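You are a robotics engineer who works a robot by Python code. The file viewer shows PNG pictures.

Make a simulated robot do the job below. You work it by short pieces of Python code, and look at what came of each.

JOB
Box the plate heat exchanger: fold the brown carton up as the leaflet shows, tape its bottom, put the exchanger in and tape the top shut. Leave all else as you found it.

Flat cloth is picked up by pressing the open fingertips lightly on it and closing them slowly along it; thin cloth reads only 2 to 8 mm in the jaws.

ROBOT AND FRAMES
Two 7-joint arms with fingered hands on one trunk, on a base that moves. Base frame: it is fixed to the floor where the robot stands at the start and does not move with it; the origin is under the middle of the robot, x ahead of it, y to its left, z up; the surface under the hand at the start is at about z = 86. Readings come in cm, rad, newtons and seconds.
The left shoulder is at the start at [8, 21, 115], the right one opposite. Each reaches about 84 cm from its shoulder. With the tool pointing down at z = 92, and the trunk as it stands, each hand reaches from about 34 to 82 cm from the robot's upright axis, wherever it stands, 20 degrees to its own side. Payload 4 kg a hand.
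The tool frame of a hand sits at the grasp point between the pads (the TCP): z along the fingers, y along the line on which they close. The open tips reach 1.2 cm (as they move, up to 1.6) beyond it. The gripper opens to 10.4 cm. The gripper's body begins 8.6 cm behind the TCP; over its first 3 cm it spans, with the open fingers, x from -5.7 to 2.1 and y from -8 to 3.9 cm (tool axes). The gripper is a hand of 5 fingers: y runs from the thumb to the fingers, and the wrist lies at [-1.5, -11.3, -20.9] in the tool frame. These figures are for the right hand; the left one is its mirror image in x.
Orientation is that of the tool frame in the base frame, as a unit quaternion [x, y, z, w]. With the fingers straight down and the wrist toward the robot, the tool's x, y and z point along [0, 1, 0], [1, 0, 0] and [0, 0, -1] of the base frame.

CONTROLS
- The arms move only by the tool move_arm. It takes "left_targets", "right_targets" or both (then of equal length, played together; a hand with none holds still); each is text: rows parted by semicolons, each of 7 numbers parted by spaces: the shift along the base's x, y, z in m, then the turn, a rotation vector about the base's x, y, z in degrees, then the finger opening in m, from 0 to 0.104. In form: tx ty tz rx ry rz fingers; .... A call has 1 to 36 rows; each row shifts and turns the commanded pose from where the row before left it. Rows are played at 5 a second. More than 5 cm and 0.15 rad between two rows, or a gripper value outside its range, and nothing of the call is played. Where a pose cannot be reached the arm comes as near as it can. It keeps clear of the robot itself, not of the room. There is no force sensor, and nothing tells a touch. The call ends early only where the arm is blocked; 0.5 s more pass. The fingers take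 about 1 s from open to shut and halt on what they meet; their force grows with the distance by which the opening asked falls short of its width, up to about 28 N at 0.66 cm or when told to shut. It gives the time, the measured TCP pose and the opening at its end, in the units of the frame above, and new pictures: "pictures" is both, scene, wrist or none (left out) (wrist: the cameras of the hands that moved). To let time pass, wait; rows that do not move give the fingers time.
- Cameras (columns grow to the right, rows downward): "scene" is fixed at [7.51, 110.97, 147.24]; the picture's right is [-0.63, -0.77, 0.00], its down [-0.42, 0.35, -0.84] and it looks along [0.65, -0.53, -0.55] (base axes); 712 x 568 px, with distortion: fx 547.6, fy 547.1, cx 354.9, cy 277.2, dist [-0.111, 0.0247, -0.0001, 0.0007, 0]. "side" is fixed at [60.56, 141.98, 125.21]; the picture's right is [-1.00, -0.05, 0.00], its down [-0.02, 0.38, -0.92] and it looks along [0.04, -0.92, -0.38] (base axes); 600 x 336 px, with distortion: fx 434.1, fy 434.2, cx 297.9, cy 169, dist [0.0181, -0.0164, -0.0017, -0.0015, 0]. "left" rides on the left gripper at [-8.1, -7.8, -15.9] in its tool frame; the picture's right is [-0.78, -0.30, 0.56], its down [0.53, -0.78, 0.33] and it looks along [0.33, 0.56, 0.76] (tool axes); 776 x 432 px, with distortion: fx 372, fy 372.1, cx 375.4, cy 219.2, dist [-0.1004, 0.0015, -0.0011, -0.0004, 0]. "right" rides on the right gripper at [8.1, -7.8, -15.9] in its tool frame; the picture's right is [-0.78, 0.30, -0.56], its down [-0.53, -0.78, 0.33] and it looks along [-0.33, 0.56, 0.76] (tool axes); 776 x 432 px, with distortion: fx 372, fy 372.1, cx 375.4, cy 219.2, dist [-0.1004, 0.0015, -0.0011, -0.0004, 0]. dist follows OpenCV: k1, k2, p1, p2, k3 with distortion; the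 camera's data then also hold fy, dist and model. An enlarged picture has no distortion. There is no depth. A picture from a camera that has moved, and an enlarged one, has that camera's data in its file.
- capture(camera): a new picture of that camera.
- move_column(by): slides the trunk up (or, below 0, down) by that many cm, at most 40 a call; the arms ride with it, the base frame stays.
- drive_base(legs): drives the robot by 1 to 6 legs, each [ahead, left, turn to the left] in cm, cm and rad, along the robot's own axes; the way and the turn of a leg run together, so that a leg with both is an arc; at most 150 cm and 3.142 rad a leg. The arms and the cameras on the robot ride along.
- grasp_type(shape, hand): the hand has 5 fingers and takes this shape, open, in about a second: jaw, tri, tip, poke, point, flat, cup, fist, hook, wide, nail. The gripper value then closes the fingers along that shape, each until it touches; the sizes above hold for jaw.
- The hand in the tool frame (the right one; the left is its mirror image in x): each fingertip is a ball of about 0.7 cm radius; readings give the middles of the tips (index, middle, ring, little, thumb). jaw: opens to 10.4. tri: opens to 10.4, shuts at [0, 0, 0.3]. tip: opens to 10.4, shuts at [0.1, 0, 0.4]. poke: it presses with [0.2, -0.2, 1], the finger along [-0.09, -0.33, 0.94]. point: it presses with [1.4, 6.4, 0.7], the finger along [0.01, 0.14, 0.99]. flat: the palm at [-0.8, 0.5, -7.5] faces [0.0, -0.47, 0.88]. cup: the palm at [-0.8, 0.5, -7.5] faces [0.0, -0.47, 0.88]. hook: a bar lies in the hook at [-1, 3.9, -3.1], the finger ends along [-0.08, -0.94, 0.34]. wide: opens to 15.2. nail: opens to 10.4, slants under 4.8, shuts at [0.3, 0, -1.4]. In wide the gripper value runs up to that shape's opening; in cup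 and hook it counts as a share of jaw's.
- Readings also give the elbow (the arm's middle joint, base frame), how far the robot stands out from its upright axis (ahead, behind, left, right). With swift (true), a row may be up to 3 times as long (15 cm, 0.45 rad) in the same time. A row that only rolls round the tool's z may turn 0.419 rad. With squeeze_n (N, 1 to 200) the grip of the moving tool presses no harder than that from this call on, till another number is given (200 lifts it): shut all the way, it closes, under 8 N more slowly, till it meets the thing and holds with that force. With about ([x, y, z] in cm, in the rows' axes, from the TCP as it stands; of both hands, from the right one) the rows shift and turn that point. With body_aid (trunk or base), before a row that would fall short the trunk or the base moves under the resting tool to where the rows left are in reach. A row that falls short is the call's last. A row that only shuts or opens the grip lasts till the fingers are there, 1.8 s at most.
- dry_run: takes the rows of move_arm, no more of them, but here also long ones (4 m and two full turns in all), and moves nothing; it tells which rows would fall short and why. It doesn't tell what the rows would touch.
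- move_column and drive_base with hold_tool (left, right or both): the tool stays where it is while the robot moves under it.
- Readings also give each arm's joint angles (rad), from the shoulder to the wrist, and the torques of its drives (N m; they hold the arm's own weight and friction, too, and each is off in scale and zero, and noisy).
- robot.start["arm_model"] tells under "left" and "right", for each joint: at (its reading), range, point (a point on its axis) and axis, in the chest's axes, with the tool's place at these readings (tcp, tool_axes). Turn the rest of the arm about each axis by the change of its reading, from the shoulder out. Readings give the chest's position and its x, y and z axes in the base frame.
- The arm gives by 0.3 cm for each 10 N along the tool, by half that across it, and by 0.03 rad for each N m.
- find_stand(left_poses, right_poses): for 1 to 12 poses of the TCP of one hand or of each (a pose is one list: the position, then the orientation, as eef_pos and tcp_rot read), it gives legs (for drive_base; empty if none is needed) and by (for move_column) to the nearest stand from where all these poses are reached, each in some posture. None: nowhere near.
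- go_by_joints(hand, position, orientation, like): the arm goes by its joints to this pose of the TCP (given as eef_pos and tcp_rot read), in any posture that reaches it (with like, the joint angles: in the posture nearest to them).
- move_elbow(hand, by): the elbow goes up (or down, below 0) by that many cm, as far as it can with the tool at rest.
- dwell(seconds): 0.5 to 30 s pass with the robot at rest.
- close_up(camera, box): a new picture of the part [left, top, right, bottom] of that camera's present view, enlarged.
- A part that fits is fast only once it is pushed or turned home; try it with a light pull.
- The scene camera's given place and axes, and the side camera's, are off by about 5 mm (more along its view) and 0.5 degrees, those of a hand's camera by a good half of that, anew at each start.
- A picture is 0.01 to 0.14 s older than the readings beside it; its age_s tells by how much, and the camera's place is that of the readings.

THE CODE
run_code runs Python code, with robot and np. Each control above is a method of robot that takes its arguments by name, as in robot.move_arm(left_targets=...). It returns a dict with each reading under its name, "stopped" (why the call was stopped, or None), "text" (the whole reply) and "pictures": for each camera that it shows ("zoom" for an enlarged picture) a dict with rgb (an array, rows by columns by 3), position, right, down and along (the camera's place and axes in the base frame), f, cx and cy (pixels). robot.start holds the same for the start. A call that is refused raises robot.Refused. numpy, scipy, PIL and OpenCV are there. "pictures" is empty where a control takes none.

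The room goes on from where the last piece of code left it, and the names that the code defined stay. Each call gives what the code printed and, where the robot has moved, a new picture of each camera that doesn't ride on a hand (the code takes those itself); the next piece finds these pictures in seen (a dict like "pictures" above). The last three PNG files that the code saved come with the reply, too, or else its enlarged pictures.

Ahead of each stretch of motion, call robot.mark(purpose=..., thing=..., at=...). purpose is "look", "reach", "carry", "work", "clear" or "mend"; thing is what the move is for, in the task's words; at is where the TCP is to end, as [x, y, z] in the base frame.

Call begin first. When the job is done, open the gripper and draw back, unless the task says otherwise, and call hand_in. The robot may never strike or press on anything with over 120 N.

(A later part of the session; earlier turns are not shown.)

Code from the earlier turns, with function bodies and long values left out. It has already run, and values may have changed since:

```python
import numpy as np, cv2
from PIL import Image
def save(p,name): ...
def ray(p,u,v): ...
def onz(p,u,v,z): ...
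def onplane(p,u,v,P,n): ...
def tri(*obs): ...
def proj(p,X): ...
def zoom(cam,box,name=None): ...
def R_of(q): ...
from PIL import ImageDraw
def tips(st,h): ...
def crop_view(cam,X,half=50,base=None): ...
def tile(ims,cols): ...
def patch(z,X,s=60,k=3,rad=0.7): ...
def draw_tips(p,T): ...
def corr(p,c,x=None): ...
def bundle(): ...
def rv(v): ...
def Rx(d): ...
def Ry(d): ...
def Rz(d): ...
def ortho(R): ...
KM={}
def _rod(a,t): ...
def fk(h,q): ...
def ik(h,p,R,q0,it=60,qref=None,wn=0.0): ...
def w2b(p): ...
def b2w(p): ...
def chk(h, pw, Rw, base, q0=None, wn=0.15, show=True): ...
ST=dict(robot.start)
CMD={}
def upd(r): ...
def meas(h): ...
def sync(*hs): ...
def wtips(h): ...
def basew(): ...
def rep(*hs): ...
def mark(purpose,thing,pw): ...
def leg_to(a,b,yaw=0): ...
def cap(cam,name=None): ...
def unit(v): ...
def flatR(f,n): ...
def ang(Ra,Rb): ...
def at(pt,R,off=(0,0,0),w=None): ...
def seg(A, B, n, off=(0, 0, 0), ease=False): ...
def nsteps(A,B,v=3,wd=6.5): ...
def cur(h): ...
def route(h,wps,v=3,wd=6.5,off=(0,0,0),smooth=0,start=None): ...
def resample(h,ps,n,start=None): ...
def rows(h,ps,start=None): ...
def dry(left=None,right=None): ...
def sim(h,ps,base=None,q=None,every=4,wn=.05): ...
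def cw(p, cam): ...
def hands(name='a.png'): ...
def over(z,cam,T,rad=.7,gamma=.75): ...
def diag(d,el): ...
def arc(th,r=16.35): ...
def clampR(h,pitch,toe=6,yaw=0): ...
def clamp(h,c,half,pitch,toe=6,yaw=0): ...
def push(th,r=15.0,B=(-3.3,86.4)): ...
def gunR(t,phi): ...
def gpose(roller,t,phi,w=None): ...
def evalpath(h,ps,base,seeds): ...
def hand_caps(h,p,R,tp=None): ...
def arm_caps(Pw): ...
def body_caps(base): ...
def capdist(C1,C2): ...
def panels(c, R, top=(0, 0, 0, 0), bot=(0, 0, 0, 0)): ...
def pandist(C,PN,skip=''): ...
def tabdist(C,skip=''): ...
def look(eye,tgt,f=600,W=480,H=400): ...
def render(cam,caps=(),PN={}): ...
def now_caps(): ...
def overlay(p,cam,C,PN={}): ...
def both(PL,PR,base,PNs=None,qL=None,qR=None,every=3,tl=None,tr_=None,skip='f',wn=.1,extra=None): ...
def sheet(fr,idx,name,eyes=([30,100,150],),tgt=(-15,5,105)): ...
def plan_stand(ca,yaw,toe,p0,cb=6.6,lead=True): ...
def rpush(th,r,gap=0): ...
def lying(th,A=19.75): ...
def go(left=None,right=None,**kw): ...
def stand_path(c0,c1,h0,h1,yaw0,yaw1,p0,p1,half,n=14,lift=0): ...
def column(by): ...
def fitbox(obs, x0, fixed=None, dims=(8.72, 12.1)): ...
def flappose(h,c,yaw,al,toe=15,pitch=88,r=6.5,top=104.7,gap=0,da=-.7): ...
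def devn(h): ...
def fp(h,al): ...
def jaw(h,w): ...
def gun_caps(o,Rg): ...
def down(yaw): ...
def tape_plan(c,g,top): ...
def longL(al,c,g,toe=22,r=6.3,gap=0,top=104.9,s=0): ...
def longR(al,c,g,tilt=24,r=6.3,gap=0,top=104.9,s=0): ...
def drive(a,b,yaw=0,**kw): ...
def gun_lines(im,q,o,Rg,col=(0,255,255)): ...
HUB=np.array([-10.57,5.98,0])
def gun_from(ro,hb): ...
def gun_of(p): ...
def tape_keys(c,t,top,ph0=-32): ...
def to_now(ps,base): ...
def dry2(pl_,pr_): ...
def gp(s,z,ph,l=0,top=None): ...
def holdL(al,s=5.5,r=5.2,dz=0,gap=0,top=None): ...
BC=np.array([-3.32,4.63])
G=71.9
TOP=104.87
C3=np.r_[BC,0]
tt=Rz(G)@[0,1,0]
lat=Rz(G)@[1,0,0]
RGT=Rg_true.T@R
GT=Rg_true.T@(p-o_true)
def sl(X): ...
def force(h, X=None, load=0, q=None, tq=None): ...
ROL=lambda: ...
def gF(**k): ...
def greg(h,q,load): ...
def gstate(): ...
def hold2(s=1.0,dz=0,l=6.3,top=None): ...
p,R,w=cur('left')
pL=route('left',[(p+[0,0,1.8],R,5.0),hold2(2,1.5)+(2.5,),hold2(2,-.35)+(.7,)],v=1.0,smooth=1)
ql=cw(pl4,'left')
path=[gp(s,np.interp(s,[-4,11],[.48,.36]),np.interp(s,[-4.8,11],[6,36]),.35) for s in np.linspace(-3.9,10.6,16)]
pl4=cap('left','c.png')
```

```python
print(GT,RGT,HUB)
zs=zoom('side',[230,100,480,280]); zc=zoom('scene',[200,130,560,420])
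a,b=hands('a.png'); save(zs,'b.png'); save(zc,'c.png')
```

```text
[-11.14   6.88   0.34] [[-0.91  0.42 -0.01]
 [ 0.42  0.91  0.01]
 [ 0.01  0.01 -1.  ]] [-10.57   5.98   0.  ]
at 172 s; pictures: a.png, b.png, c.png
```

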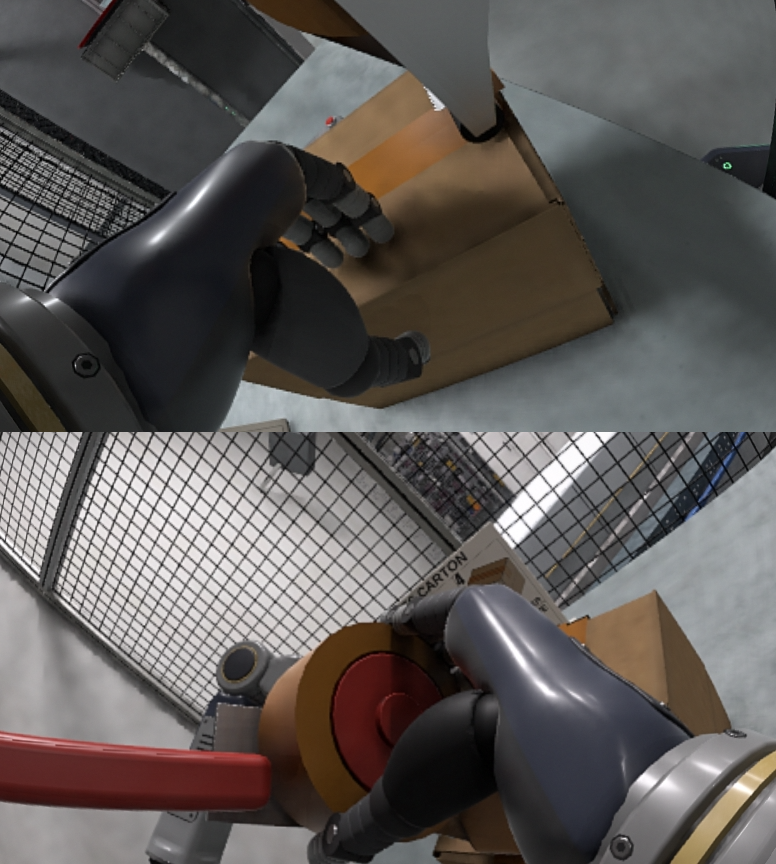

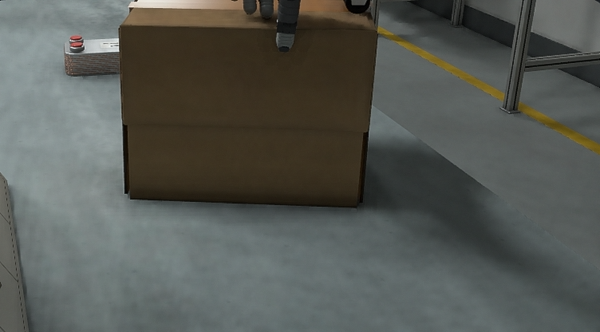

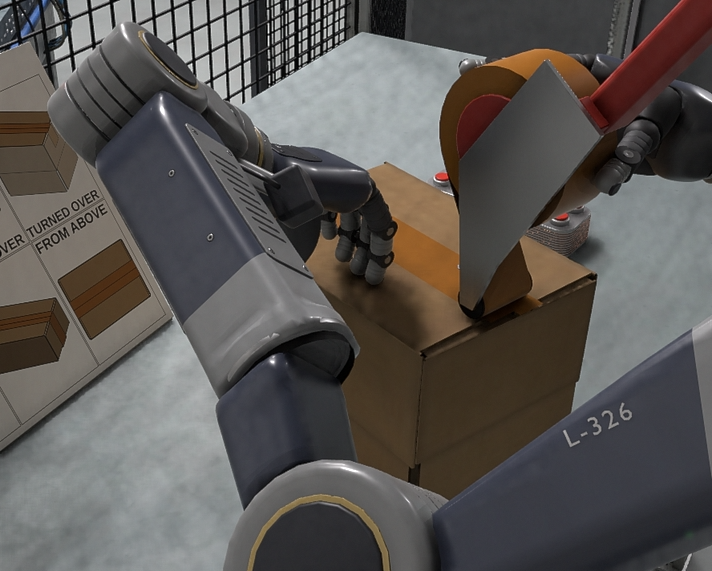

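```python
KW=[(11.6,.35,39),(12.25,.28,43),(12.7,-.05,47),(12.9,-.7,51),(12.9,-1.6,54),(12.9,-3,56),(12.9,-4.5,57),(12.9,-6,57),(12.9,-7.5,57)]
PR=[gp(s,z,ph,.42) for s,z,ph in KW]
PC=[gp(12.9,-7.5,ph,.42) for ph in (50,43,36,30)]
o=sim('right',PR+PC,every=1,wn=.1)
print(KM['right']['lo'],KM['right']['hi'])
print(dry2(None,PR+PC))
PN=panels([*BC[:2],TOP-5.15],Rz(G),top=(90,90,90,90))
for p,oo in zip(PR+PC,o):
    og,Rg=gun_of(p); C=hand_caps('right',p[0],p[1])+arm_caps(oo[3])+gun_caps(og,Rg)
    print(tabdist(C),capdist([c for c in C if c[3]!='u'],body_caps(basew())),pandist(C,PN,'c'))
```

```text
right 0 q [ 1.84  0.44 -2.5   2.23 -0.31 -0.16  1.93] err 0.0 0.0 elb [-54. -26. 103.] wr [-33.  -8. 114.]
right 1 q [ 1.87  0.47 -2.57  2.23 -0.83 -0.11  2.39] err 0.3 0.5 elb [-54. -27. 104.] wr [-33.  -8. 113.]
right 2 q [ 1.72  0.55 -2.57  2.23 -1.5  -0.25  3.  ] err 0.3 0.8 elb [-53. -30. 105.] wr [-35.  -7. 112.]
right 3 q [ 1.27  0.6  -2.25  2.21 -1.53 -0.44  3.  ] err 5.9 6.7 elb [-45. -31. 106.] wr [-33.  -5. 114.]
right 4 q [ 1.13  0.68 -2.3   2.2  -1.55 -0.64  3.  ] err 6.0 4.7 elb [-42. -33. 107.] wr [-34.  -4. 112.]
right 5 q [ 1.12  0.6  -2.21  2.14 -1.68 -0.6   3.  ] err 9.0 10.4 elb [-43. -31. 106.] wr [-33.  -3. 112.]
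right 6 q [ 1.17  0.59 -2.24  2.1  -1.73 -0.6   3.  ] err 9.3 12.3 elb [-44. -31. 106.] wr [-32.  -4. 111.]
right 7 q [ 0.66  0.99 -2.28  2.05 -1.47 -1.22  3.  ] err 9.2 13.6 elb [-30. -32. 114.] wr [-33.  -3. 109.]
right 8 q [ 0.7   1.   -2.29  2.   -1.49 -1.22  3.  ] err 9.7 17.6 elb [-30. -33. 115.] wr [-32.  -4. 108.]
right 9 q [ 0.69  1.01 -2.27  2.04 -1.38 -1.22  3.  ] err 9.1 18.7 elb [-30. -33. 115.] wr [-32.  -3. 109.]
right 10 q [ 1.19  0.5  -2.16  2.09 -1.54 -0.47  3.  ] err 10.7 13.2 elb [-45. -29. 104.] wr [-31.  -3. 112.]
right 11 q [ 1.78  0.52 -2.57  2.09 -1.33 -0.17  3.  ] err 1.2 2.7 elb [-53. -29. 104.] wr [-33.  -7. 109.]
right 12 q [ 1.82  0.51 -2.57  2.07 -1.24 -0.14  3.  ] err 0.2 0.5 elb [-54. -28. 104.] wr [-32.  -8. 108.]
[-1.87 -1.15 -2.57  0.03 -2.86 -2.01 -3.  ] [1.87 2.16 2.57 2.57 2.86 2.01 3.  ]
right hand would fall short: row 3, 4, 5, 6, 7, 8, 9 (row 3: joint 3, 7 at its end (1 is at the shoulder); short by 0.5 cm and 0.017 rad; another posture of the arm reaches the last pose; with body_aid the robot looks for a place from which the rows are in reach)
(17.9, 'c') (13.8, 'cb') {'w3': (7.0, 'r'), 't3': (7.0, 'r'), 't0': (7.1, 'r')}
(17.9, 'c') (12.6, 'cb') {'w3': (7.1, 'r'), 't3': (7.1, 'r'), 't0': (7.2, 'r')}
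(17.5, 'c') (11.4, 'gb') {'w3': (7.0, 'r'), 't3': (7.0, 'r'), 't0': (7.1, 'r')}
(16.9, 'c') (10.8, 'gb') {'w3': (6.6, 'r'), 't3': (6.6, 'r'), 't0': (6.7, 'r')}
(16.0, 'c') (11.1, 'gb') {'w3': (5.9, 'r'), 't3': (5.9, 'r'), 't0': (6.0, 'r')}
(14.6, 'c') (11.9, 'gb') {'w3': (4.8, 'r'), 't3': (4.8, 'r'), 't0': (4.9, 'r')}
(13.1, 'c') (13.0, 'gb') {'w3': (3.6, 'r'), 't3': (3.6, 'r'), 't0': (3.8, 'r')}
(11.6, 'c') (13.6, 'cb') {'w3': (2.5, 'r'), 't3': (2.5, 'r'), 't1': (2.7, 'r')}
(10.1, 'c') (13.6, 'cb') {'w3': (1.4, 'f'), 't3': (1.4, 'f'), 't0': (1.5, 'f')}
(10.1, 'c') (15.0, 'gb') {'w3': (0.9, 'f'), 't3': (0.9, 'f'), 't0': (1.0, 'f')}
(10.1, 'c') (15.7, 'gb') {'w3': (0.2, 'r'), 't3': (0.2, 'r'), 't1': (0.3, 'r')}
(10.1, 'c') (16.9, 'ab') {'t1': (-0.3, 'r'), 'w3': (-0.3, 'r'), 't3': (-0.3, 'r')}
(10.1, 'c') (17.2, 'ab') {'t0': (-0.5, 'r'), 't1': (-0.5, 'r'), 'w3': (-0.5, 'r')}
at 172 s; pictures: scene, side
```

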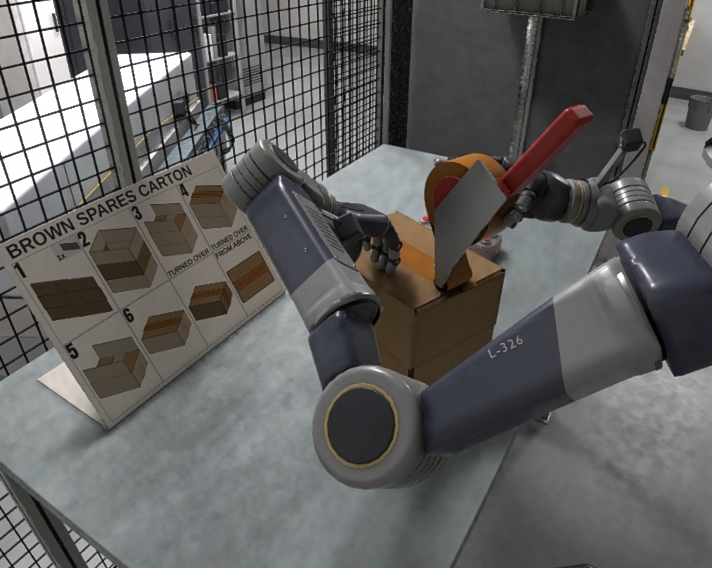

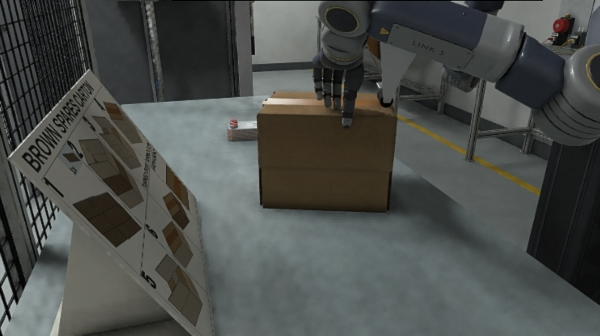

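```python
m=KM['right']
def sols(h,p,base,n=60,seed=0):
    rng=np.random.default_rng(seed);m=KM[h];Rb=Rz(base[3]);c=np.array(base[:3],float);S=[]
    for i in range(n):
        q0=m['lo']+(m['hi']-m['lo'])*rng.uniform(.1,.9,7)
        q,ep,er,Pp=ik(h,Rb.T@(p[0]-c),Rb.T@p[1],q0,it=40,wn=0.0)
        if ep<.1 and er<.3: S.append((q,(Pp@Rb.T+c)[3],np.minimum(q-m['lo'],m['hi']-q).min()))
    return S
for nm,p in(('now',cur('right')),('corner',PR[3]),('low',PR[-1])):
    S=sols('right',p,basew(),80); S.sort(key=lambda s:s[1][2]); print(nm,len(S))
    for s in S[::max(1,len(S)//14)]: print('  ',s[0],s[1].round(0),'%.2f'%s[2])
```

```text
now 72
   [-0.44 -0.26  0.05  2.22  0.84 -0.39  0.67] [-57. -17. 101.] 0.35
   [-0.11 -0.26 -0.23  2.22  0.92 -0.46  0.54] [-57. -14. 101.] 0.35
   [-0.99 -0.3   0.5   2.22  0.59 -0.29  1.03] [-55. -21. 102.] 0.35
   [ 1.87  0.36 -2.43  2.22 -2.86  0.24 -1.74] [-53. -24. 102.] 0.00
   [ 0.56 -0.38 -0.75  2.22 -2.12  0.66 -2.86] [-59.  -7. 102.] 0.15
   [ 1.61  0.47 -2.27  2.22 -0.28 -0.24  2.06] [-51. -28. 104.] 0.26
   [-1.62 -0.52  0.91  2.22 -0.47 -0.26  2.28] [-50. -29. 104.] 0.25
   [-1.73 -0.6   0.96  2.22  2.44  0.32 -0.56] [-48. -31. 106.] 0.14
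   [ 1.22 -0.87 -1.    2.22  0.97 -1.17 -0.12] [-56.   9. 111.] 0.28
   [ 1.27 -0.93 -0.99  2.22 -2.19  1.23  2.97] [-55.  10. 113.] 0.03
   [ 1.3  -0.97 -0.99  2.22 -2.2   1.27  2.94] [-54.  11. 114.] 0.06
   [-1.78  1.05  2.17  2.22 -2.23  1.34  2.89] [-53.  13. 116.] 0.09
   [ 1.41 -1.1  -0.96  2.22 -2.26  1.39  2.84] [-52.  14. 117.] 0.05
   [-1.5   1.39  2.29  2.22  0.71 -1.66 -0.56] [-45.  16. 126.] 0.28
   [-1.12  1.73  2.54  2.22  0.35 -1.92 -1.  ] [-34.  12. 136.] 0.02
corner 60
   [-0.54 -0.47 -0.02  2.17  2.26 -0.22 -1.03] [-61. -20. 104.] 0.39
   [-0.43 -0.47 -0.09  2.17 -1.02  0.26  2.23] [-62. -19. 104.] 0.39
   [-0.8  -0.48  0.15  2.17  2.85 -0.15 -1.57] [-59. -24. 104.] 0.01
   [-0.87 -0.48  0.19  2.17 -0.07  0.15  1.37] [-59. -24. 104.] 0.39
   [-0.17 -0.49 -0.26  2.17  1.89 -0.38 -0.74] [-63. -15. 104.] 0.39
   [ 0.01 -0.52 -0.37  2.17  1.79 -0.46 -0.68] [-64. -13. 105.] 0.39
   [ 1.59  0.63 -2.57  2.17 -1.84 -0.41 -2.97] [-51. -32. 106.] 0.00
   [-1.68 -0.68  0.63  2.17  1.39  0.5   0.13] [-48. -34. 107.] 0.19
   [ 0.9  -0.9  -0.71  2.17  1.41 -1.13 -0.66] [-62.   6. 112.] 0.26
   [ 1.09 -1.03 -0.71  2.17  1.32 -1.33 -0.7 ] [-59.  10. 116.] 0.12
   [ 1.23 -1.13 -0.69  2.17  1.24 -1.48 -0.75] [-56.  13. 118.] 0.02
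   [-1.87  1.17  2.46  2.17  1.21 -1.53 -0.77] [-55.  14. 119.] 0.00
   [-1.86  1.18  2.46  2.17  1.2  -1.55 -0.77] [-55.  14. 120.] 0.01
   [ 0.63  1.24 -2.48  2.17  1.84  1.36  0.18] [-27. -33. 121.] 0.08
   [ 0.45  1.36 -2.55  2.17  1.95  1.56  0.24] [-23. -29. 125.] 0.02
low 43
   [-0.63 -0.5   0.01  1.91  2.86 -0.51 -1.73] [-62. -22. 104.] 0.00
   [-0.52 -0.5  -0.04  1.91 -0.4   0.53  1.51] [-62. -20. 104.] 0.65
   [-0.43 -0.51 -0.09  1.91 -0.5   0.55  1.59] [-63. -19. 104.] 0.65
   [-0.31 -0.51 -0.16  1.91 -0.62  0.58  1.68] [-64. -18. 104.] 0.64
   [-0.26 -0.52 -0.18  1.91  2.47 -0.6  -1.42] [-64. -17. 105.] 0.39
   [-1.09 -0.53  0.25  1.91 -2.86 -0.51 -2.19] [-57. -27. 105.] 0.01
   [-0.05 -0.54 -0.28  1.91  2.29 -0.67 -1.29] [-65. -14. 105.] 0.57
   [-1.27 -0.56  0.34  1.91  0.51  0.55  0.77] [-55. -30. 105.] 0.59
   [-1.56 -0.63  0.46  1.91  0.84  0.66  0.53] [-50. -32. 107.] 0.31
   [-1.76 -0.69  0.51  1.91  1.03  0.77  0.4 ] [-46. -34. 108.] 0.11
   [ 0.82 -0.8  -0.56  1.91 -1.45  1.21  2.14] [-63.   4. 110.] 0.35
   [ 1.03 -0.91 -0.57  1.91  1.55 -1.4  -0.99] [-60.   8. 113.] 0.25
   [ 1.08 -0.93 -0.56  1.91  1.52 -1.45 -0.99] [-59.   9. 113.] 0.22
   [ 1.28 -1.03 -0.54  1.91  1.38 -1.64 -1.02] [-54.  12. 116.] 0.12
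   [ 1.51 -1.15 -0.48  1.91  1.2  -1.86 -1.08] [-48.  15. 119.] 0.01
at 172 s; pictures: none, as the robot has not moved
```

```python
b0=np.array(basew());qR0=np.array(ST['right_joint angles']);qL0=np.array(ST['left_joint angles'])
def mg(h,q): m=KM[h];d=np.minimum(q-m['lo'],m['hi']-q);return d.min(),d.argmin()+1
def trans(h,p,b0,b1,q,n=10,wn=.1):
    out=[]
    for i in range(1,n+1):
        b=b0+(b1-b0)*i/n;o=sim(h,[p],b,q,0,wn)[0];q=o[0];out.append(o)
    return out
fine=lambda ps,st,k=2:[x for A,B in zip([st]+ps,ps) for x in seg(A,B,k)]
PP=fine(PR+PC[:3],cur('right'),2)
res=[]
for da in(0,-5,-10,-14):
  for db in(-8,0,8):
    for dy in(-12,0,12):
      for dz in(-6,0,6):
        b1=b0+[da,db,dz,dy]
        oL=trans('left',cur('left'),b0,b1,qL0,3)
        if oL[-1][1]>.2: continue
        o1=trans('right',cur('right'),b0,b1,qR0,6);o2=sim('right',PP,b1,o1[-1][0],0,.1);O=o1+o2
        err=max(o[1]+o[2]/3 for o in O); m_=min(mg('right',o[0])[0] for o in o2); Q=np.array([qR0]+[o[0] for o in O]); 
        res.append((err>.3,-round(m_,2),da,db,dy,dz,round(np.abs(np.diff(Q,axis=0)).max(),2),round(np.abs(Q[:,5]).min(),2),round(mg('left',oL[-1][0])[0],2),o2[-1][0]))
res.sort(key=lambda r:r[:2])
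for r in res[:25]: print(r)
```

```text
(np.False_, np.float64(-1.1), -14, -8, -12, 6, np.float64(0.4), np.float64(0.01), np.float64(0.27), array([-0.18,  0.33, -0.74,  1.24,  0.11,  0.2 ,  1.53]))
(np.False_, np.float64(-1.04), -14, 0, -12, 6, np.float64(0.28), np.float64(0.03), np.float64(0.39), array([ 0.44,  0.44, -1.38,  1.34,  0.25,  0.26,  1.61]))
(np.False_, np.float64(-1.0), -10, -8, -12, 6, np.float64(0.37), np.float64(0.01), np.float64(0.32), array([-0.12,  0.2 , -0.78,  1.38,  0.02,  0.18,  1.54]))
(np.False_, np.float64(-1.0), -14, -8, -12, 0, np.float64(0.41), np.float64(0.0), np.float64(0.24), array([-0.16,  0.36, -0.74,  1.41,  0.11,  0.01,  1.56]))
(np.False_, np.float64(-0.9), -14, -8, -12, -6, np.float64(0.49), np.float64(0.01), np.float64(0.17), array([-0.2 ,  0.42, -0.68,  1.55,  0.15, -0.18,  1.55]))
(np.False_, np.float64(-0.9), -14, 0, -12, 0, np.float64(0.33), np.float64(0.01), np.float64(0.34), array([ 0.46,  0.5 , -1.35,  1.51,  0.38,  0.07,  1.53]))
(np.False_, np.float64(-0.86), -10, -8, -12, 0, np.float64(0.41), np.float64(0.01), np.float64(0.26), array([-0.11,  0.23, -0.78,  1.55, -0.  , -0.02,  1.59]))
(np.False_, np.float64(-0.84), -14, 8, -12, 6, np.float64(0.26), np.float64(0.01), np.float64(0.37), array([ 0.74,  0.62, -1.66,  1.36,  0.28,  0.36,  1.77]))
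(np.False_, np.float64(-0.82), -14, 8, -12, 0, np.float64(0.31), np.float64(0.03), np.float64(0.44), array([ 0.76,  0.72, -1.65,  1.54,  0.47,  0.21,  1.67]))
(np.False_, np.float64(-0.79), -10, 0, -12, 6, np.float64(0.22), np.float64(0.01), np.float64(0.43), array([ 0.71,  0.36, -1.61,  1.47,  0.2 ,  0.23,  1.59]))
(np.False_, np.float64(-0.79), -14, 0, -12, -6, np.float64(0.38), np.float64(0.01), np.float64(0.28), array([ 0.38,  0.53, -1.21,  1.65,  0.47, -0.12,  1.45]))
(np.False_, np.float64(-0.76), -10, -8, -12, -6, np.float64(0.45), np.float64(0.01), np.float64(0.2), array([-0.18,  0.3 , -0.71,  1.69,  0.05, -0.22,  1.57]))
(np.False_, np.float64(-0.76), -10, 0, -12, 0, np.float64(0.27), np.float64(0.02), np.float64(0.36), array([ 0.68,  0.4 , -1.54,  1.65,  0.34,  0.04,  1.49]))
(np.False_, np.float64(-0.76), -14, 8, -12, -6, np.float64(0.36), np.float64(0.02), np.float64(0.37), array([ 0.74,  0.79, -1.56,  1.67,  0.66,  0.04,  1.55]))
(np.False_, np.float64(-0.65), -10, 0, -12, -6, np.float64(0.32), np.float64(0.01), np.float64(0.3), array([ 0.55,  0.41, -1.34,  1.79,  0.44, -0.17,  1.41]))
(np.False_, np.float64(-0.62), -10, 8, -12, 0, np.float64(0.25), np.float64(0.01), np.float64(0.47), array([ 0.94,  0.67, -1.8 ,  1.68,  0.48,  0.18,  1.6 ]))
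(np.False_, np.float64(-0.61), -10, 8, -12, -6, np.float64(0.31), np.float64(0.0), np.float64(0.4), array([ 0.9 ,  0.72, -1.67,  1.82,  0.64, -0.  ,  1.5 ]))
(np.False_, np.float64(-0.61), -10, 8, -12, 6, np.float64(0.21), np.float64(0.0), np.float64(0.53), array([ 0.95,  0.59, -1.85,  1.5 ,  0.31,  0.35,  1.68]))
(np.False_, np.float64(-0.6), -5, -8, -12, -6, np.float64(0.45), np.float64(0.01), np.float64(0.22), array([-0.1 ,  0.14, -0.81,  1.84, -0.07, -0.25,  1.59]))
(np.False_, np.float64(-0.6), -10, -8, 0, -6, np.float64(0.37), np.float64(0.0), np.float64(0.21), array([ 0.23,  0.15, -0.91,  1.85, -0.01, -0.24,  1.55]))
(np.False_, np.float64(-0.6), -10, -8, 0, 0, np.float64(0.31), np.float64(0.0), np.float64(0.27), array([ 0.57,  0.07, -1.23,  1.7 ,  0.54, -0.04,  0.95]))
(np.False_, np.float64(-0.59), -5, -8, -12, 0, np.float64(0.47), np.float64(0.0), np.float64(0.27), array([ 0.05,  0.05, -0.92,  1.7 ,  0.48, -0.04,  0.98]))
(np.False_, np.float64(-0.58), 0, -8, -12, 0, np.float64(0.47), np.float64(0.02), np.float64(0.27), array([-0.4 , -0.13, -0.5 ,  1.83,  0.53, -0.02,  0.83]))
(np.False_, np.float64(-0.58), -10, -8, 0, 6, np.float64(0.31), np.float64(0.01), np.float64(0.33), array([ 0.87,  0.18, -1.66,  1.53,  0.64,  0.2 ,  0.95]))
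(np.False_, np.float64(-0.57), -5, -8, -12, 6, np.float64(0.43), np.float64(0.01), np.float64(0.33), array([ 0.62,  0.14, -1.62,  1.52,  0.61,  0.2 ,  0.95]))
at 172 s; pictures: none, as the robot has not moved
```

```python
for da,db,dy,dz in[(-10,0,0,0),(-8,0,-8,0),(-8,0,-12,0),(-10,0,-12,0),(-8,-3,-10,0),(-12,0,-6,0)]:
    b1=b0+[da,db,dz,dy]
    oL=trans('left',cur('left'),b0,b1,qL0,5)
    for wn in(.02,.1):
        o1=trans('right',cur('right'),b0,b1,qR0,8,wn);o2=sim('right',PP,b1,o1[-1][0],0,wn);O=o1+o2
        print(da,db,dy,wn,'err %.1f'%max(o[1]+o[2]/3 for o in O),'mg %.2f'%min(mg('right',o[0])[0] for o in o2),o1[-1][0],o2[7][0],o2[17][0],'L',oL[-1][0],'%.1f'%oL[-1][1])
```

```text
-10 0 0 0.02 err 0.0 mg 0.32 [ 0.95  0.49 -1.53  1.92  0.21 -0.22  1.72] [ 1.37  0.34 -1.99  1.94  0.02  0.07  1.5 ] [ 1.53  0.35 -2.23  1.71  0.15  0.41  1.24] L [ 0.31  1.31 -0.99  0.54  1.76 -1.63 -1.53] 0.0
-10 0 0 0.1 err 0.0 mg 0.40 [ 0.94  0.48 -1.52  1.92  0.22 -0.22  1.71] [ 1.36  0.35 -1.99  1.94  0.12  0.07  1.41] [ 1.34  0.45 -2.17  1.71  0.52  0.46  0.95] L [ 0.31  1.31 -0.99  0.54  1.76 -1.63 -1.53] 0.0
-8 0 -8 0.02 err 0.0 mg 0.43 [ 0.71  0.48 -1.44  1.88  0.23 -0.23  1.7 ] [ 1.1   0.33 -1.87  1.9   0.05  0.06  1.48] [ 1.31  0.31 -2.14  1.68  0.09  0.4   1.29] L [ 0.64  1.19 -1.04  0.91  1.76 -1.61 -1.38] 0.0
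-8 0 -8 0.1 err 0.0 mg 0.47 [ 0.71  0.48 -1.44  1.88  0.25 -0.23  1.68] [ 1.09  0.33 -1.87  1.9   0.15  0.06  1.38] [ 1.19  0.38 -2.09  1.68  0.35  0.42  1.09] L [ 0.64  1.19 -1.04  0.91  1.76 -1.61 -1.38] 0.0
-8 0 -12 0.02 err 0.0 mg 0.59 [ 0.56  0.51 -1.37  1.82  0.25 -0.21  1.7 ] [ 0.87  0.34 -1.71  1.85  0.07  0.06  1.48] [ 1.1   0.29 -1.98  1.63  0.05  0.4   1.35] L [ 0.77  1.17 -1.05  0.99  1.76 -1.61 -1.35] 0.0
-8 0 -12 0.1 err 0.0 mg 0.60 [ 0.56  0.5  -1.36  1.82  0.27 -0.22  1.67] [ 0.87  0.35 -1.72  1.85  0.18  0.06  1.38] [ 1.03  0.34 -1.96  1.63  0.21  0.4   1.22] L [ 0.77  1.17 -1.05  0.99  1.76 -1.61 -1.35] 0.0
-10 0 -12 0.02 err 0.0 mg 0.76 [ 0.48  0.56 -1.3   1.75  0.27 -0.19  1.72] [ 0.71  0.37 -1.55  1.79  0.09  0.07  1.5 ] [ 0.89  0.29 -1.76  1.58  0.02  0.4   1.4 ] L [ 0.7   1.21 -1.03  0.86  1.76 -1.63 -1.41] 0.0
-10 0 -12 0.1 err 0.0 mg 0.76 [ 0.48  0.55 -1.29  1.75  0.31 -0.19  1.67] [ 0.71  0.38 -1.56  1.79  0.21  0.07  1.39] [ 0.87  0.33 -1.77  1.58  0.14  0.4   1.31] L [ 0.7   1.21 -1.03  0.86  1.76 -1.63 -1.41] 0.0
-8 -3 -10 0.02 err 0.0 mg 0.57 [ 0.44  0.42 -1.24  1.83  0.15 -0.26  1.68] [ 0.8   0.24 -1.64  1.84  0.01  0.03  1.44] [ 1.12  0.21 -1.99  1.63  0.03  0.37  1.28] L [ 0.76  1.19 -1.05  0.94  1.78 -1.65 -1.41] 0.0
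-8 -3 -10 0.1 err 0.0 mg 0.61 [ 0.44  0.41 -1.23  1.83  0.16 -0.26  1.67] [ 0.8   0.24 -1.64  1.84  0.1   0.03  1.36] [ 1.03  0.25 -1.96  1.63  0.2   0.38  1.15] L [ 0.76  1.19 -1.05  0.94  1.78 -1.65 -1.41] 0.0
-12 0 -6 0.02 err 0.0 mg 0.74 [ 0.62  0.56 -1.33  1.77  0.26 -0.19  1.73] [ 0.86  0.38 -1.59  1.8   0.09  0.07  1.51] [ 1.05  0.3  -1.81  1.59  0.02  0.4   1.4 ] L [ 0.43  1.3  -0.98  0.54  1.76 -1.64 -1.54] 0.0
-12 0 -6 0.1 err 0.0 mg 0.74 [ 0.61  0.55 -1.31  1.77  0.3  -0.19  1.68] [ 0.86  0.38 -1.6   1.8   0.21  0.07  1.39] [ 1.01  0.34 -1.82  1.59  0.15  0.4   1.3 ] L [ 0.43  1.3  -0.98  0.54  1.76 -1.64 -1.54] 0.0
at 172 s; pictures: none, as the robot has not moved
```

```python
mark('work','tape gun: make room for the arm to roll the tape down the near wall',CMD['right'][0])
m0={h:meas(h) for h in CMD};C0=dict(CMD)
drive(b0[0]-8,b0[1],b0[3]-12,hold_tool='both')
gstate(); rep()
for h in CMD: print(h,'moved',meas(h)[0]-m0[h][0])
a,b=hands('a.png'); zoom('scene',[300,170,560,380],'c.png')
```

```text
roller s 10.88 lat 0.27 z 0.85 phi 35.9 | dev s 0.44 lat -0.05 z 0.48 rot(lat) -0.70 | left dev [-0.38 -0.19  0.58]
   F roller [-1.19  1.13 10.53] F left [ 5.31 -4.56 12.32]
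left [ -3.48  14.37 105.56] w 4.94 dev [-0.38 -0.19  0.58] rot [-0.96 -0.5   0.46] 
   q [ 0.74  1.1  -0.91  1.04  1.64 -1.66 -1.31] elbow [-25.49  39.28 115.29] tq [-0.13  7.47  0.14  2.66 -1.1  -1.63  0.09]
right [-14.6    8.27 118.78] w 10.54 dev [-0.43  0.09  0.48] rot [-0.35 -0.63 -0.01] 
   q [ 0.6   0.52 -1.4   1.85  0.23 -0.22  1.72] elbow [-52.72 -26.46 103.82] tq [ 0.07  4.88  1.72  3.28 -0.11 -0.31 -0.13]
t 175.1 base [-61.88   8.66 129.97 -16.73] stopped None
left moved [-0.04 -0.05  0.19]
right moved [-0.24  0.03 -0.11]
at 175 s; pictures: scene, side, a.png, c.png
```

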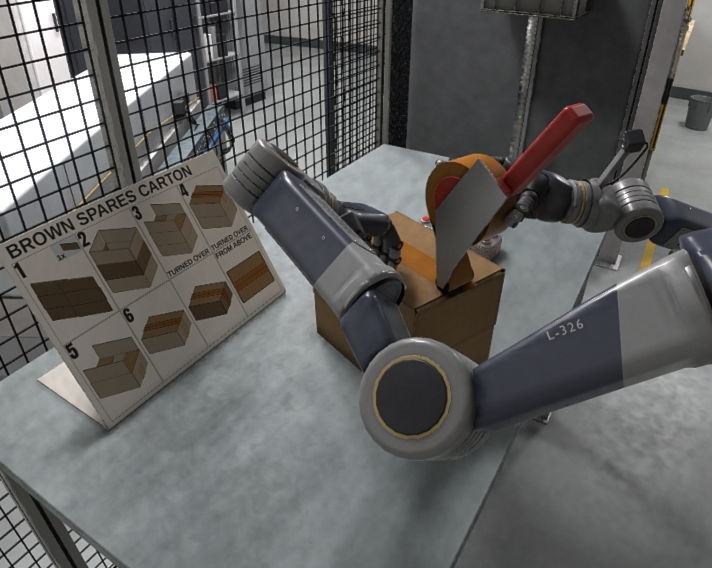

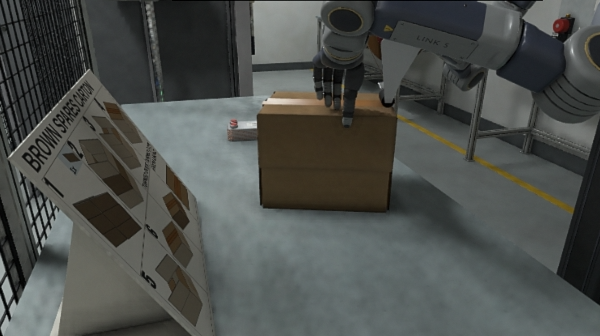

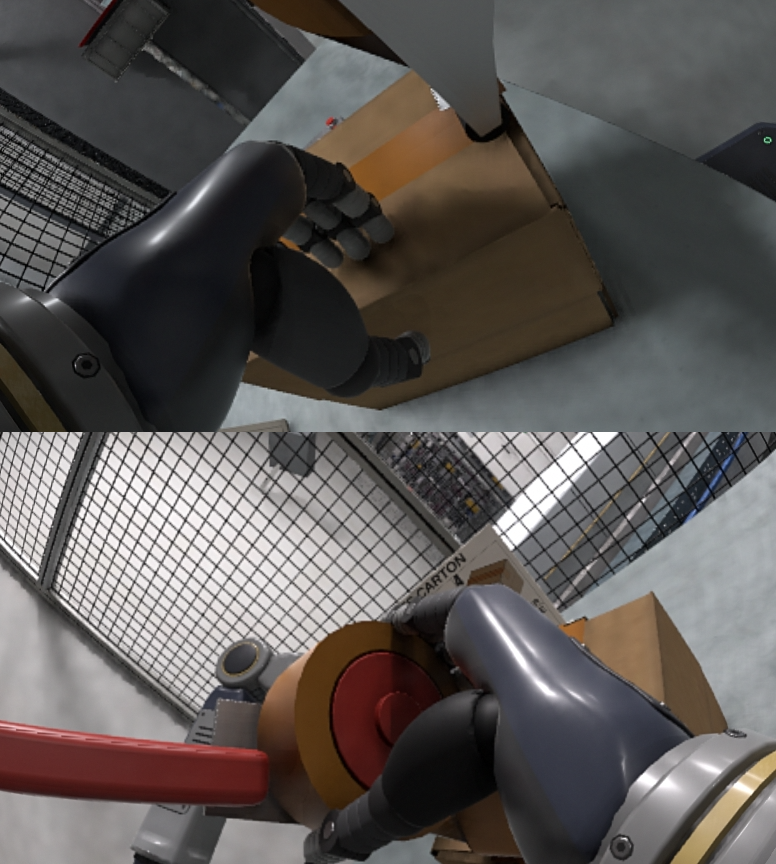

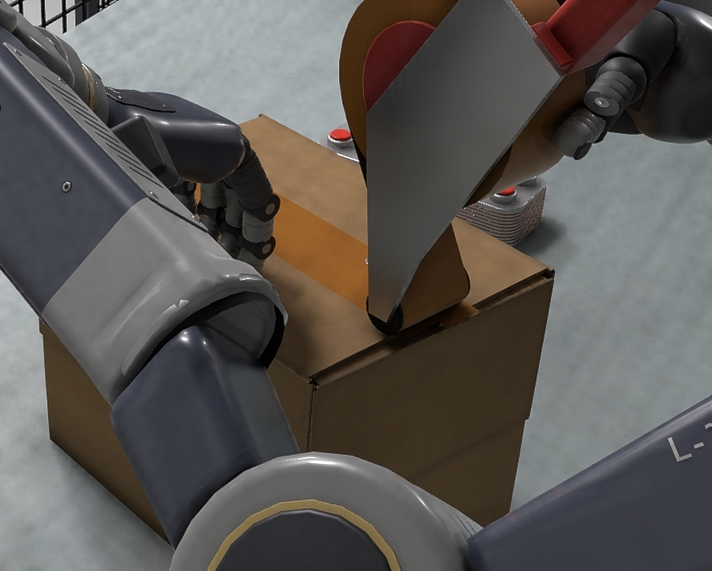

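```python
KW=[(11.1,.38,38),(11.6,.35,41),(12.1,.25,44),(12.5,-.05,48),(12.7,-.6,52),(12.75,-1.3,55),(12.75,-2.0,56)]
PR=[gp(s,z,ph,.45) for s,z,ph in KW]
print(dry2(None,PR))
mark('work','tape gun: roll the tape round the near edge of the carton bottom',PR[-1][0])
go(right=PR)
gstate(); 
a,b=hands('a.png'); zoom('scene',[330,200,530,360],'c.png'); zoom('side',[320,60,440,160],'b.png')
```

```text
every row is in reach
roller s 12.96 lat 0.39 z -1.55 phi 56.6 | dev s 0.34 lat -0.07 z 0.39 rot(lat) -0.63 | left dev [-0.23 -0.18  0.5 ]
   F roller [-1.9   2.86 -0.05] F left [0.32 0.06 0.65]
at 178 s; pictures: scene, side, a.png, c.png, b.png
```

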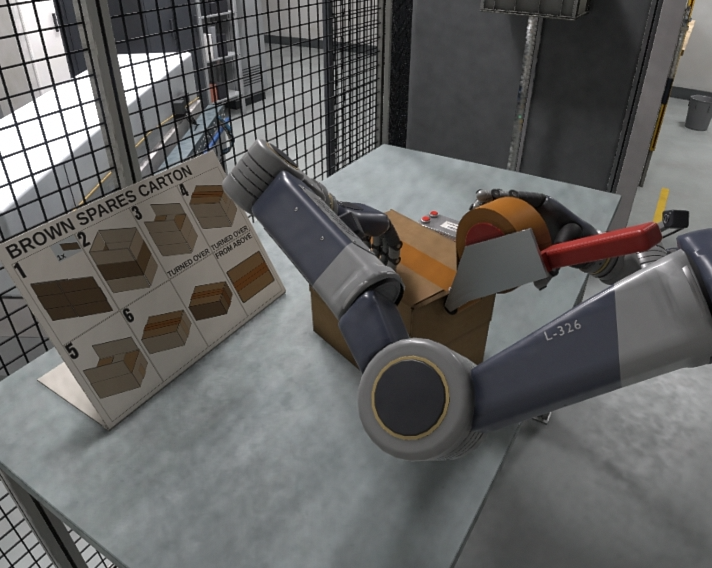

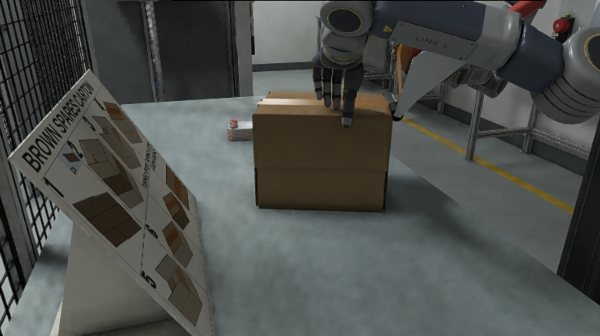

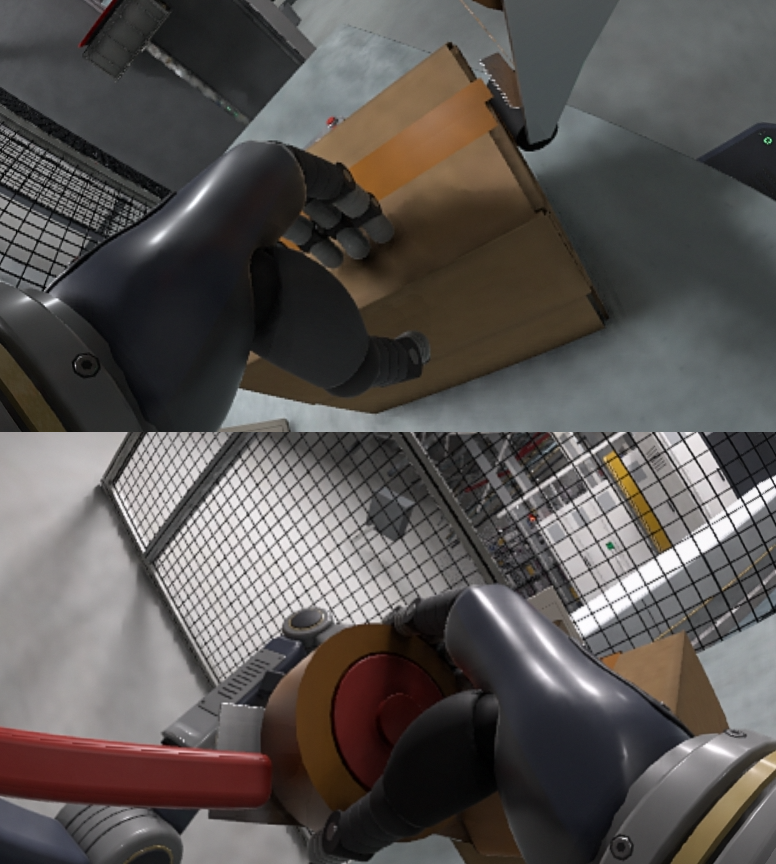

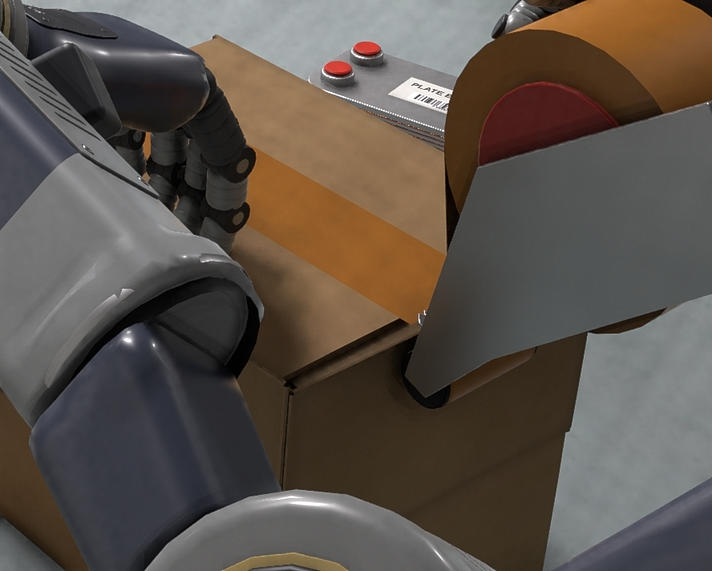

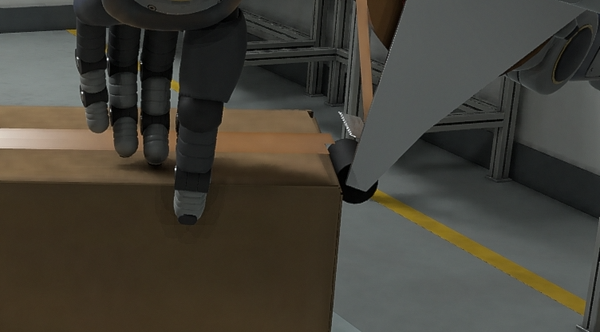

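```python
mark('work','carton: hold it down firmly for the tape leg',CMD['left'][0]-[0,0,.5])
p=cur('left'); go(left=[(p[0]-[0,0,.25],p[1],p[2]),(p[0]-[0,0,.5],p[1],p[2])])
gstate()
zs=zoom('side',[240,80,420,220],'b.png'); q=cw(zs,'side')
zc=zoom('scene',[330,200,530,360],'c.png')
print([sl(x).round(2) for x in wtips('left')])
im=Image.fromarray(zs['rgb']);d=ImageDraw.Draw(im)
for s_ in(-13,-12,11,12):
    d.line([tuple(x) for x in proj(q,[C3+tt*s_+lat*9.1,C3+tt*s_+lat*9.1-[0,0,10]])],fill=(0,255,255))
im.save('b.png')
```

```text
roller s 12.75 lat 0.26 z -1.40 phi 56.7 | dev s 0.14 lat -0.19 z 0.54 rot(lat) -0.68 | left dev [-0.35 -0.22  0.88]
   F roller [-0.31  0.4  -0.18] F left [ 0.26 -1.64  7.23]
[array([3.49, 5.96, 0.75]), array([1.76, 5.91, 0.84]), array([0.16, 6.28, 1.15]), array([-1.42,  6.49,  2.33]), array([ 3.48, 12.4 , -0.44])]
at 179 s; pictures: scene, side, c.png, b.png
```

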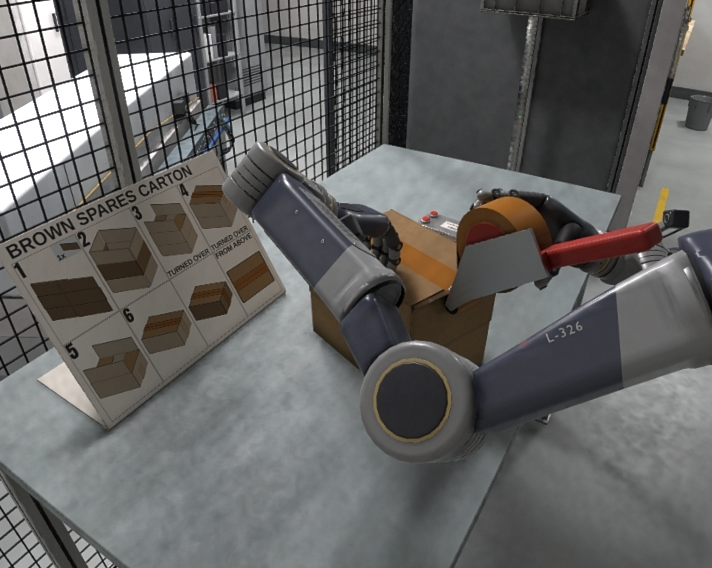

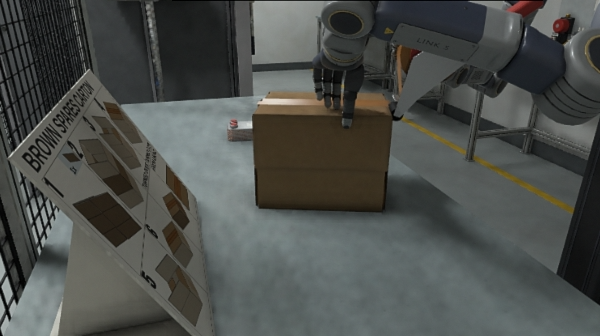

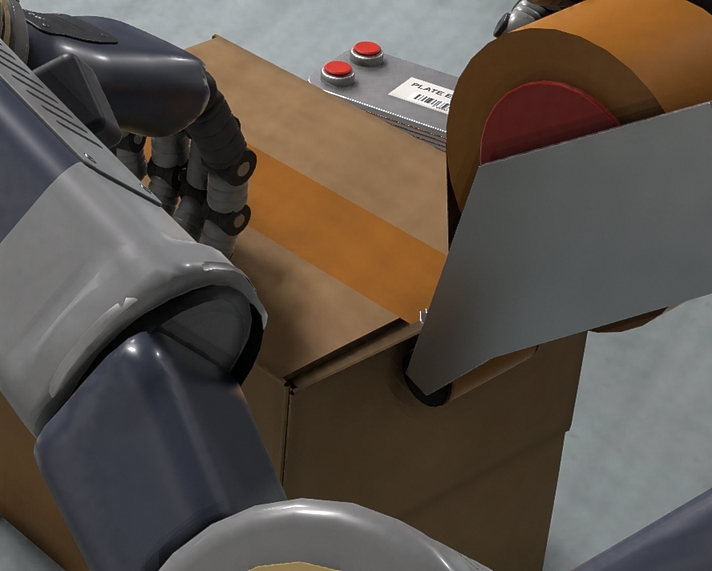

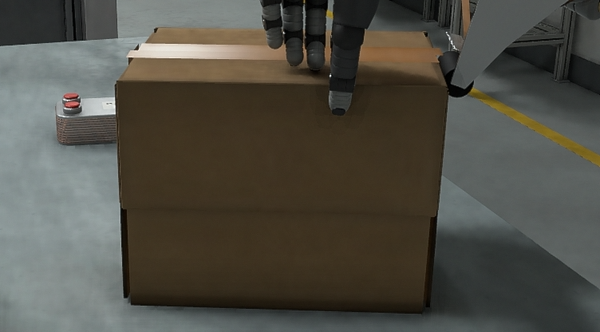

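```python
mark('work','tape gun: press the tape onto the near wall',gp(12.1,-2,56,.5)[0])
p=cur('left')
go(left=[(p[0]-[0,0,.4],p[1],p[2])]*3,right=[gp(12.75,-2.0,56,.5),gp(12.45,-1.9,56,.5),gp(12.15,-1.9,56,.5)])
gstate()
zs=zoom('side',[240,80,420,220],'b.png')
zc=zoom('scene',[390,250,490,330],'c.png'); a=cap('left','a.png')
```

```text
roller s 12.53 lat 0.27 z -1.42 phi 56.2 | dev s 0.43 lat -0.17 z 0.46 rot(lat) -0.24 | left dev [-0.37 -0.2   1.28]
   F roller [-1.19  4.21 -0.28] F left [ 0.59 -2.44 15.21]
at 180 s; pictures: scene, side, b.png, c.png, a.png
```

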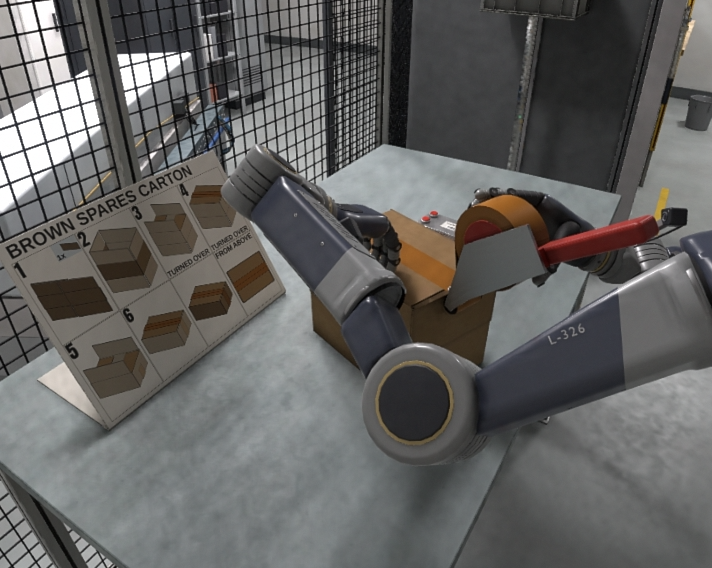

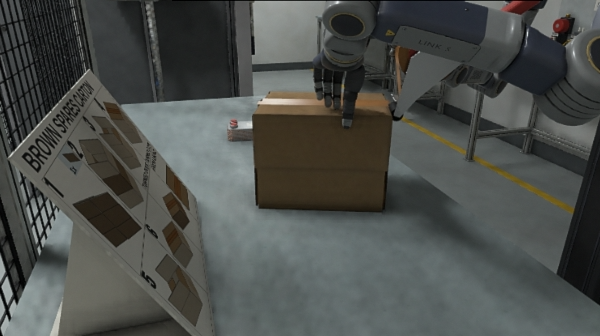

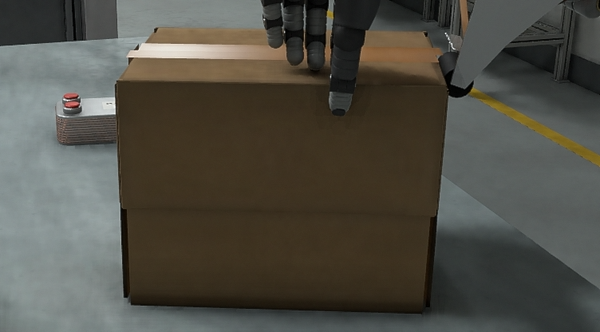

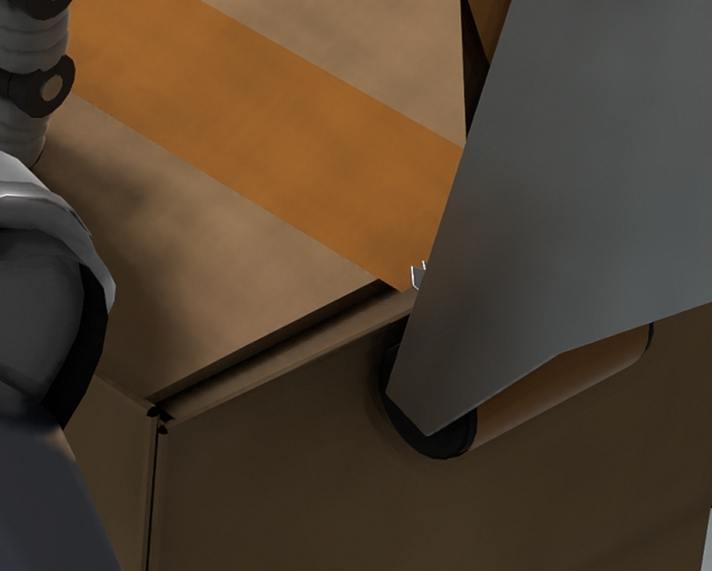

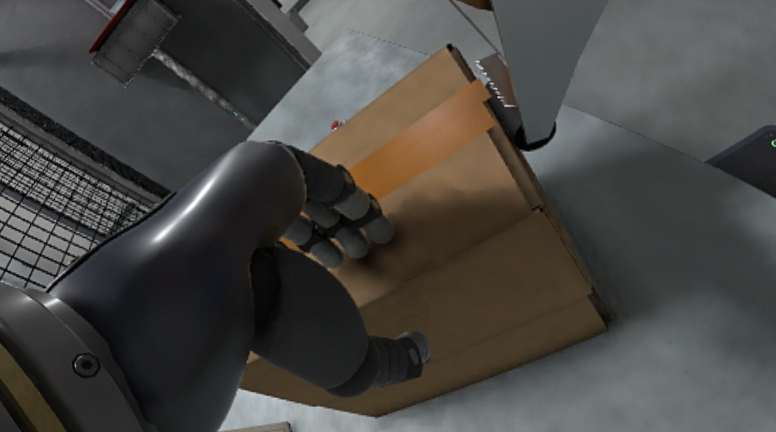

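```python
PR=[gp(11.75,-1.7,56,.5),gp(11.75,-1.7,56,.5),gp(11.75,-2.6,57,.5),gp(11.75,-3.5,57,.5),gp(11.75,-4.4,57,.5),gp(11.75,-5.2,57,.5)]
mark('work','tape gun: roll the tape down the near wall',PR[-1][0])
go(right=PR)
gstate()
zs=zoom('side',[330,70,430,170],'b.png')
zc=zoom('scene',[390,250,510,346],'c.png'); a=cap('left','a.png')
```

```text
roller s 12.35 lat 0.35 z -4.71 phi 57.0 | dev s 0.60 lat -0.11 z 0.49 rot(lat) -0.00 | left dev [-0.34 -0.27  1.26]
   F roller [ 1.92  2.55 -0.14] F left [ 1.51 -4.08 14.28]
at 181 s; pictures: scene, side, b.png, c.png, a.png
```

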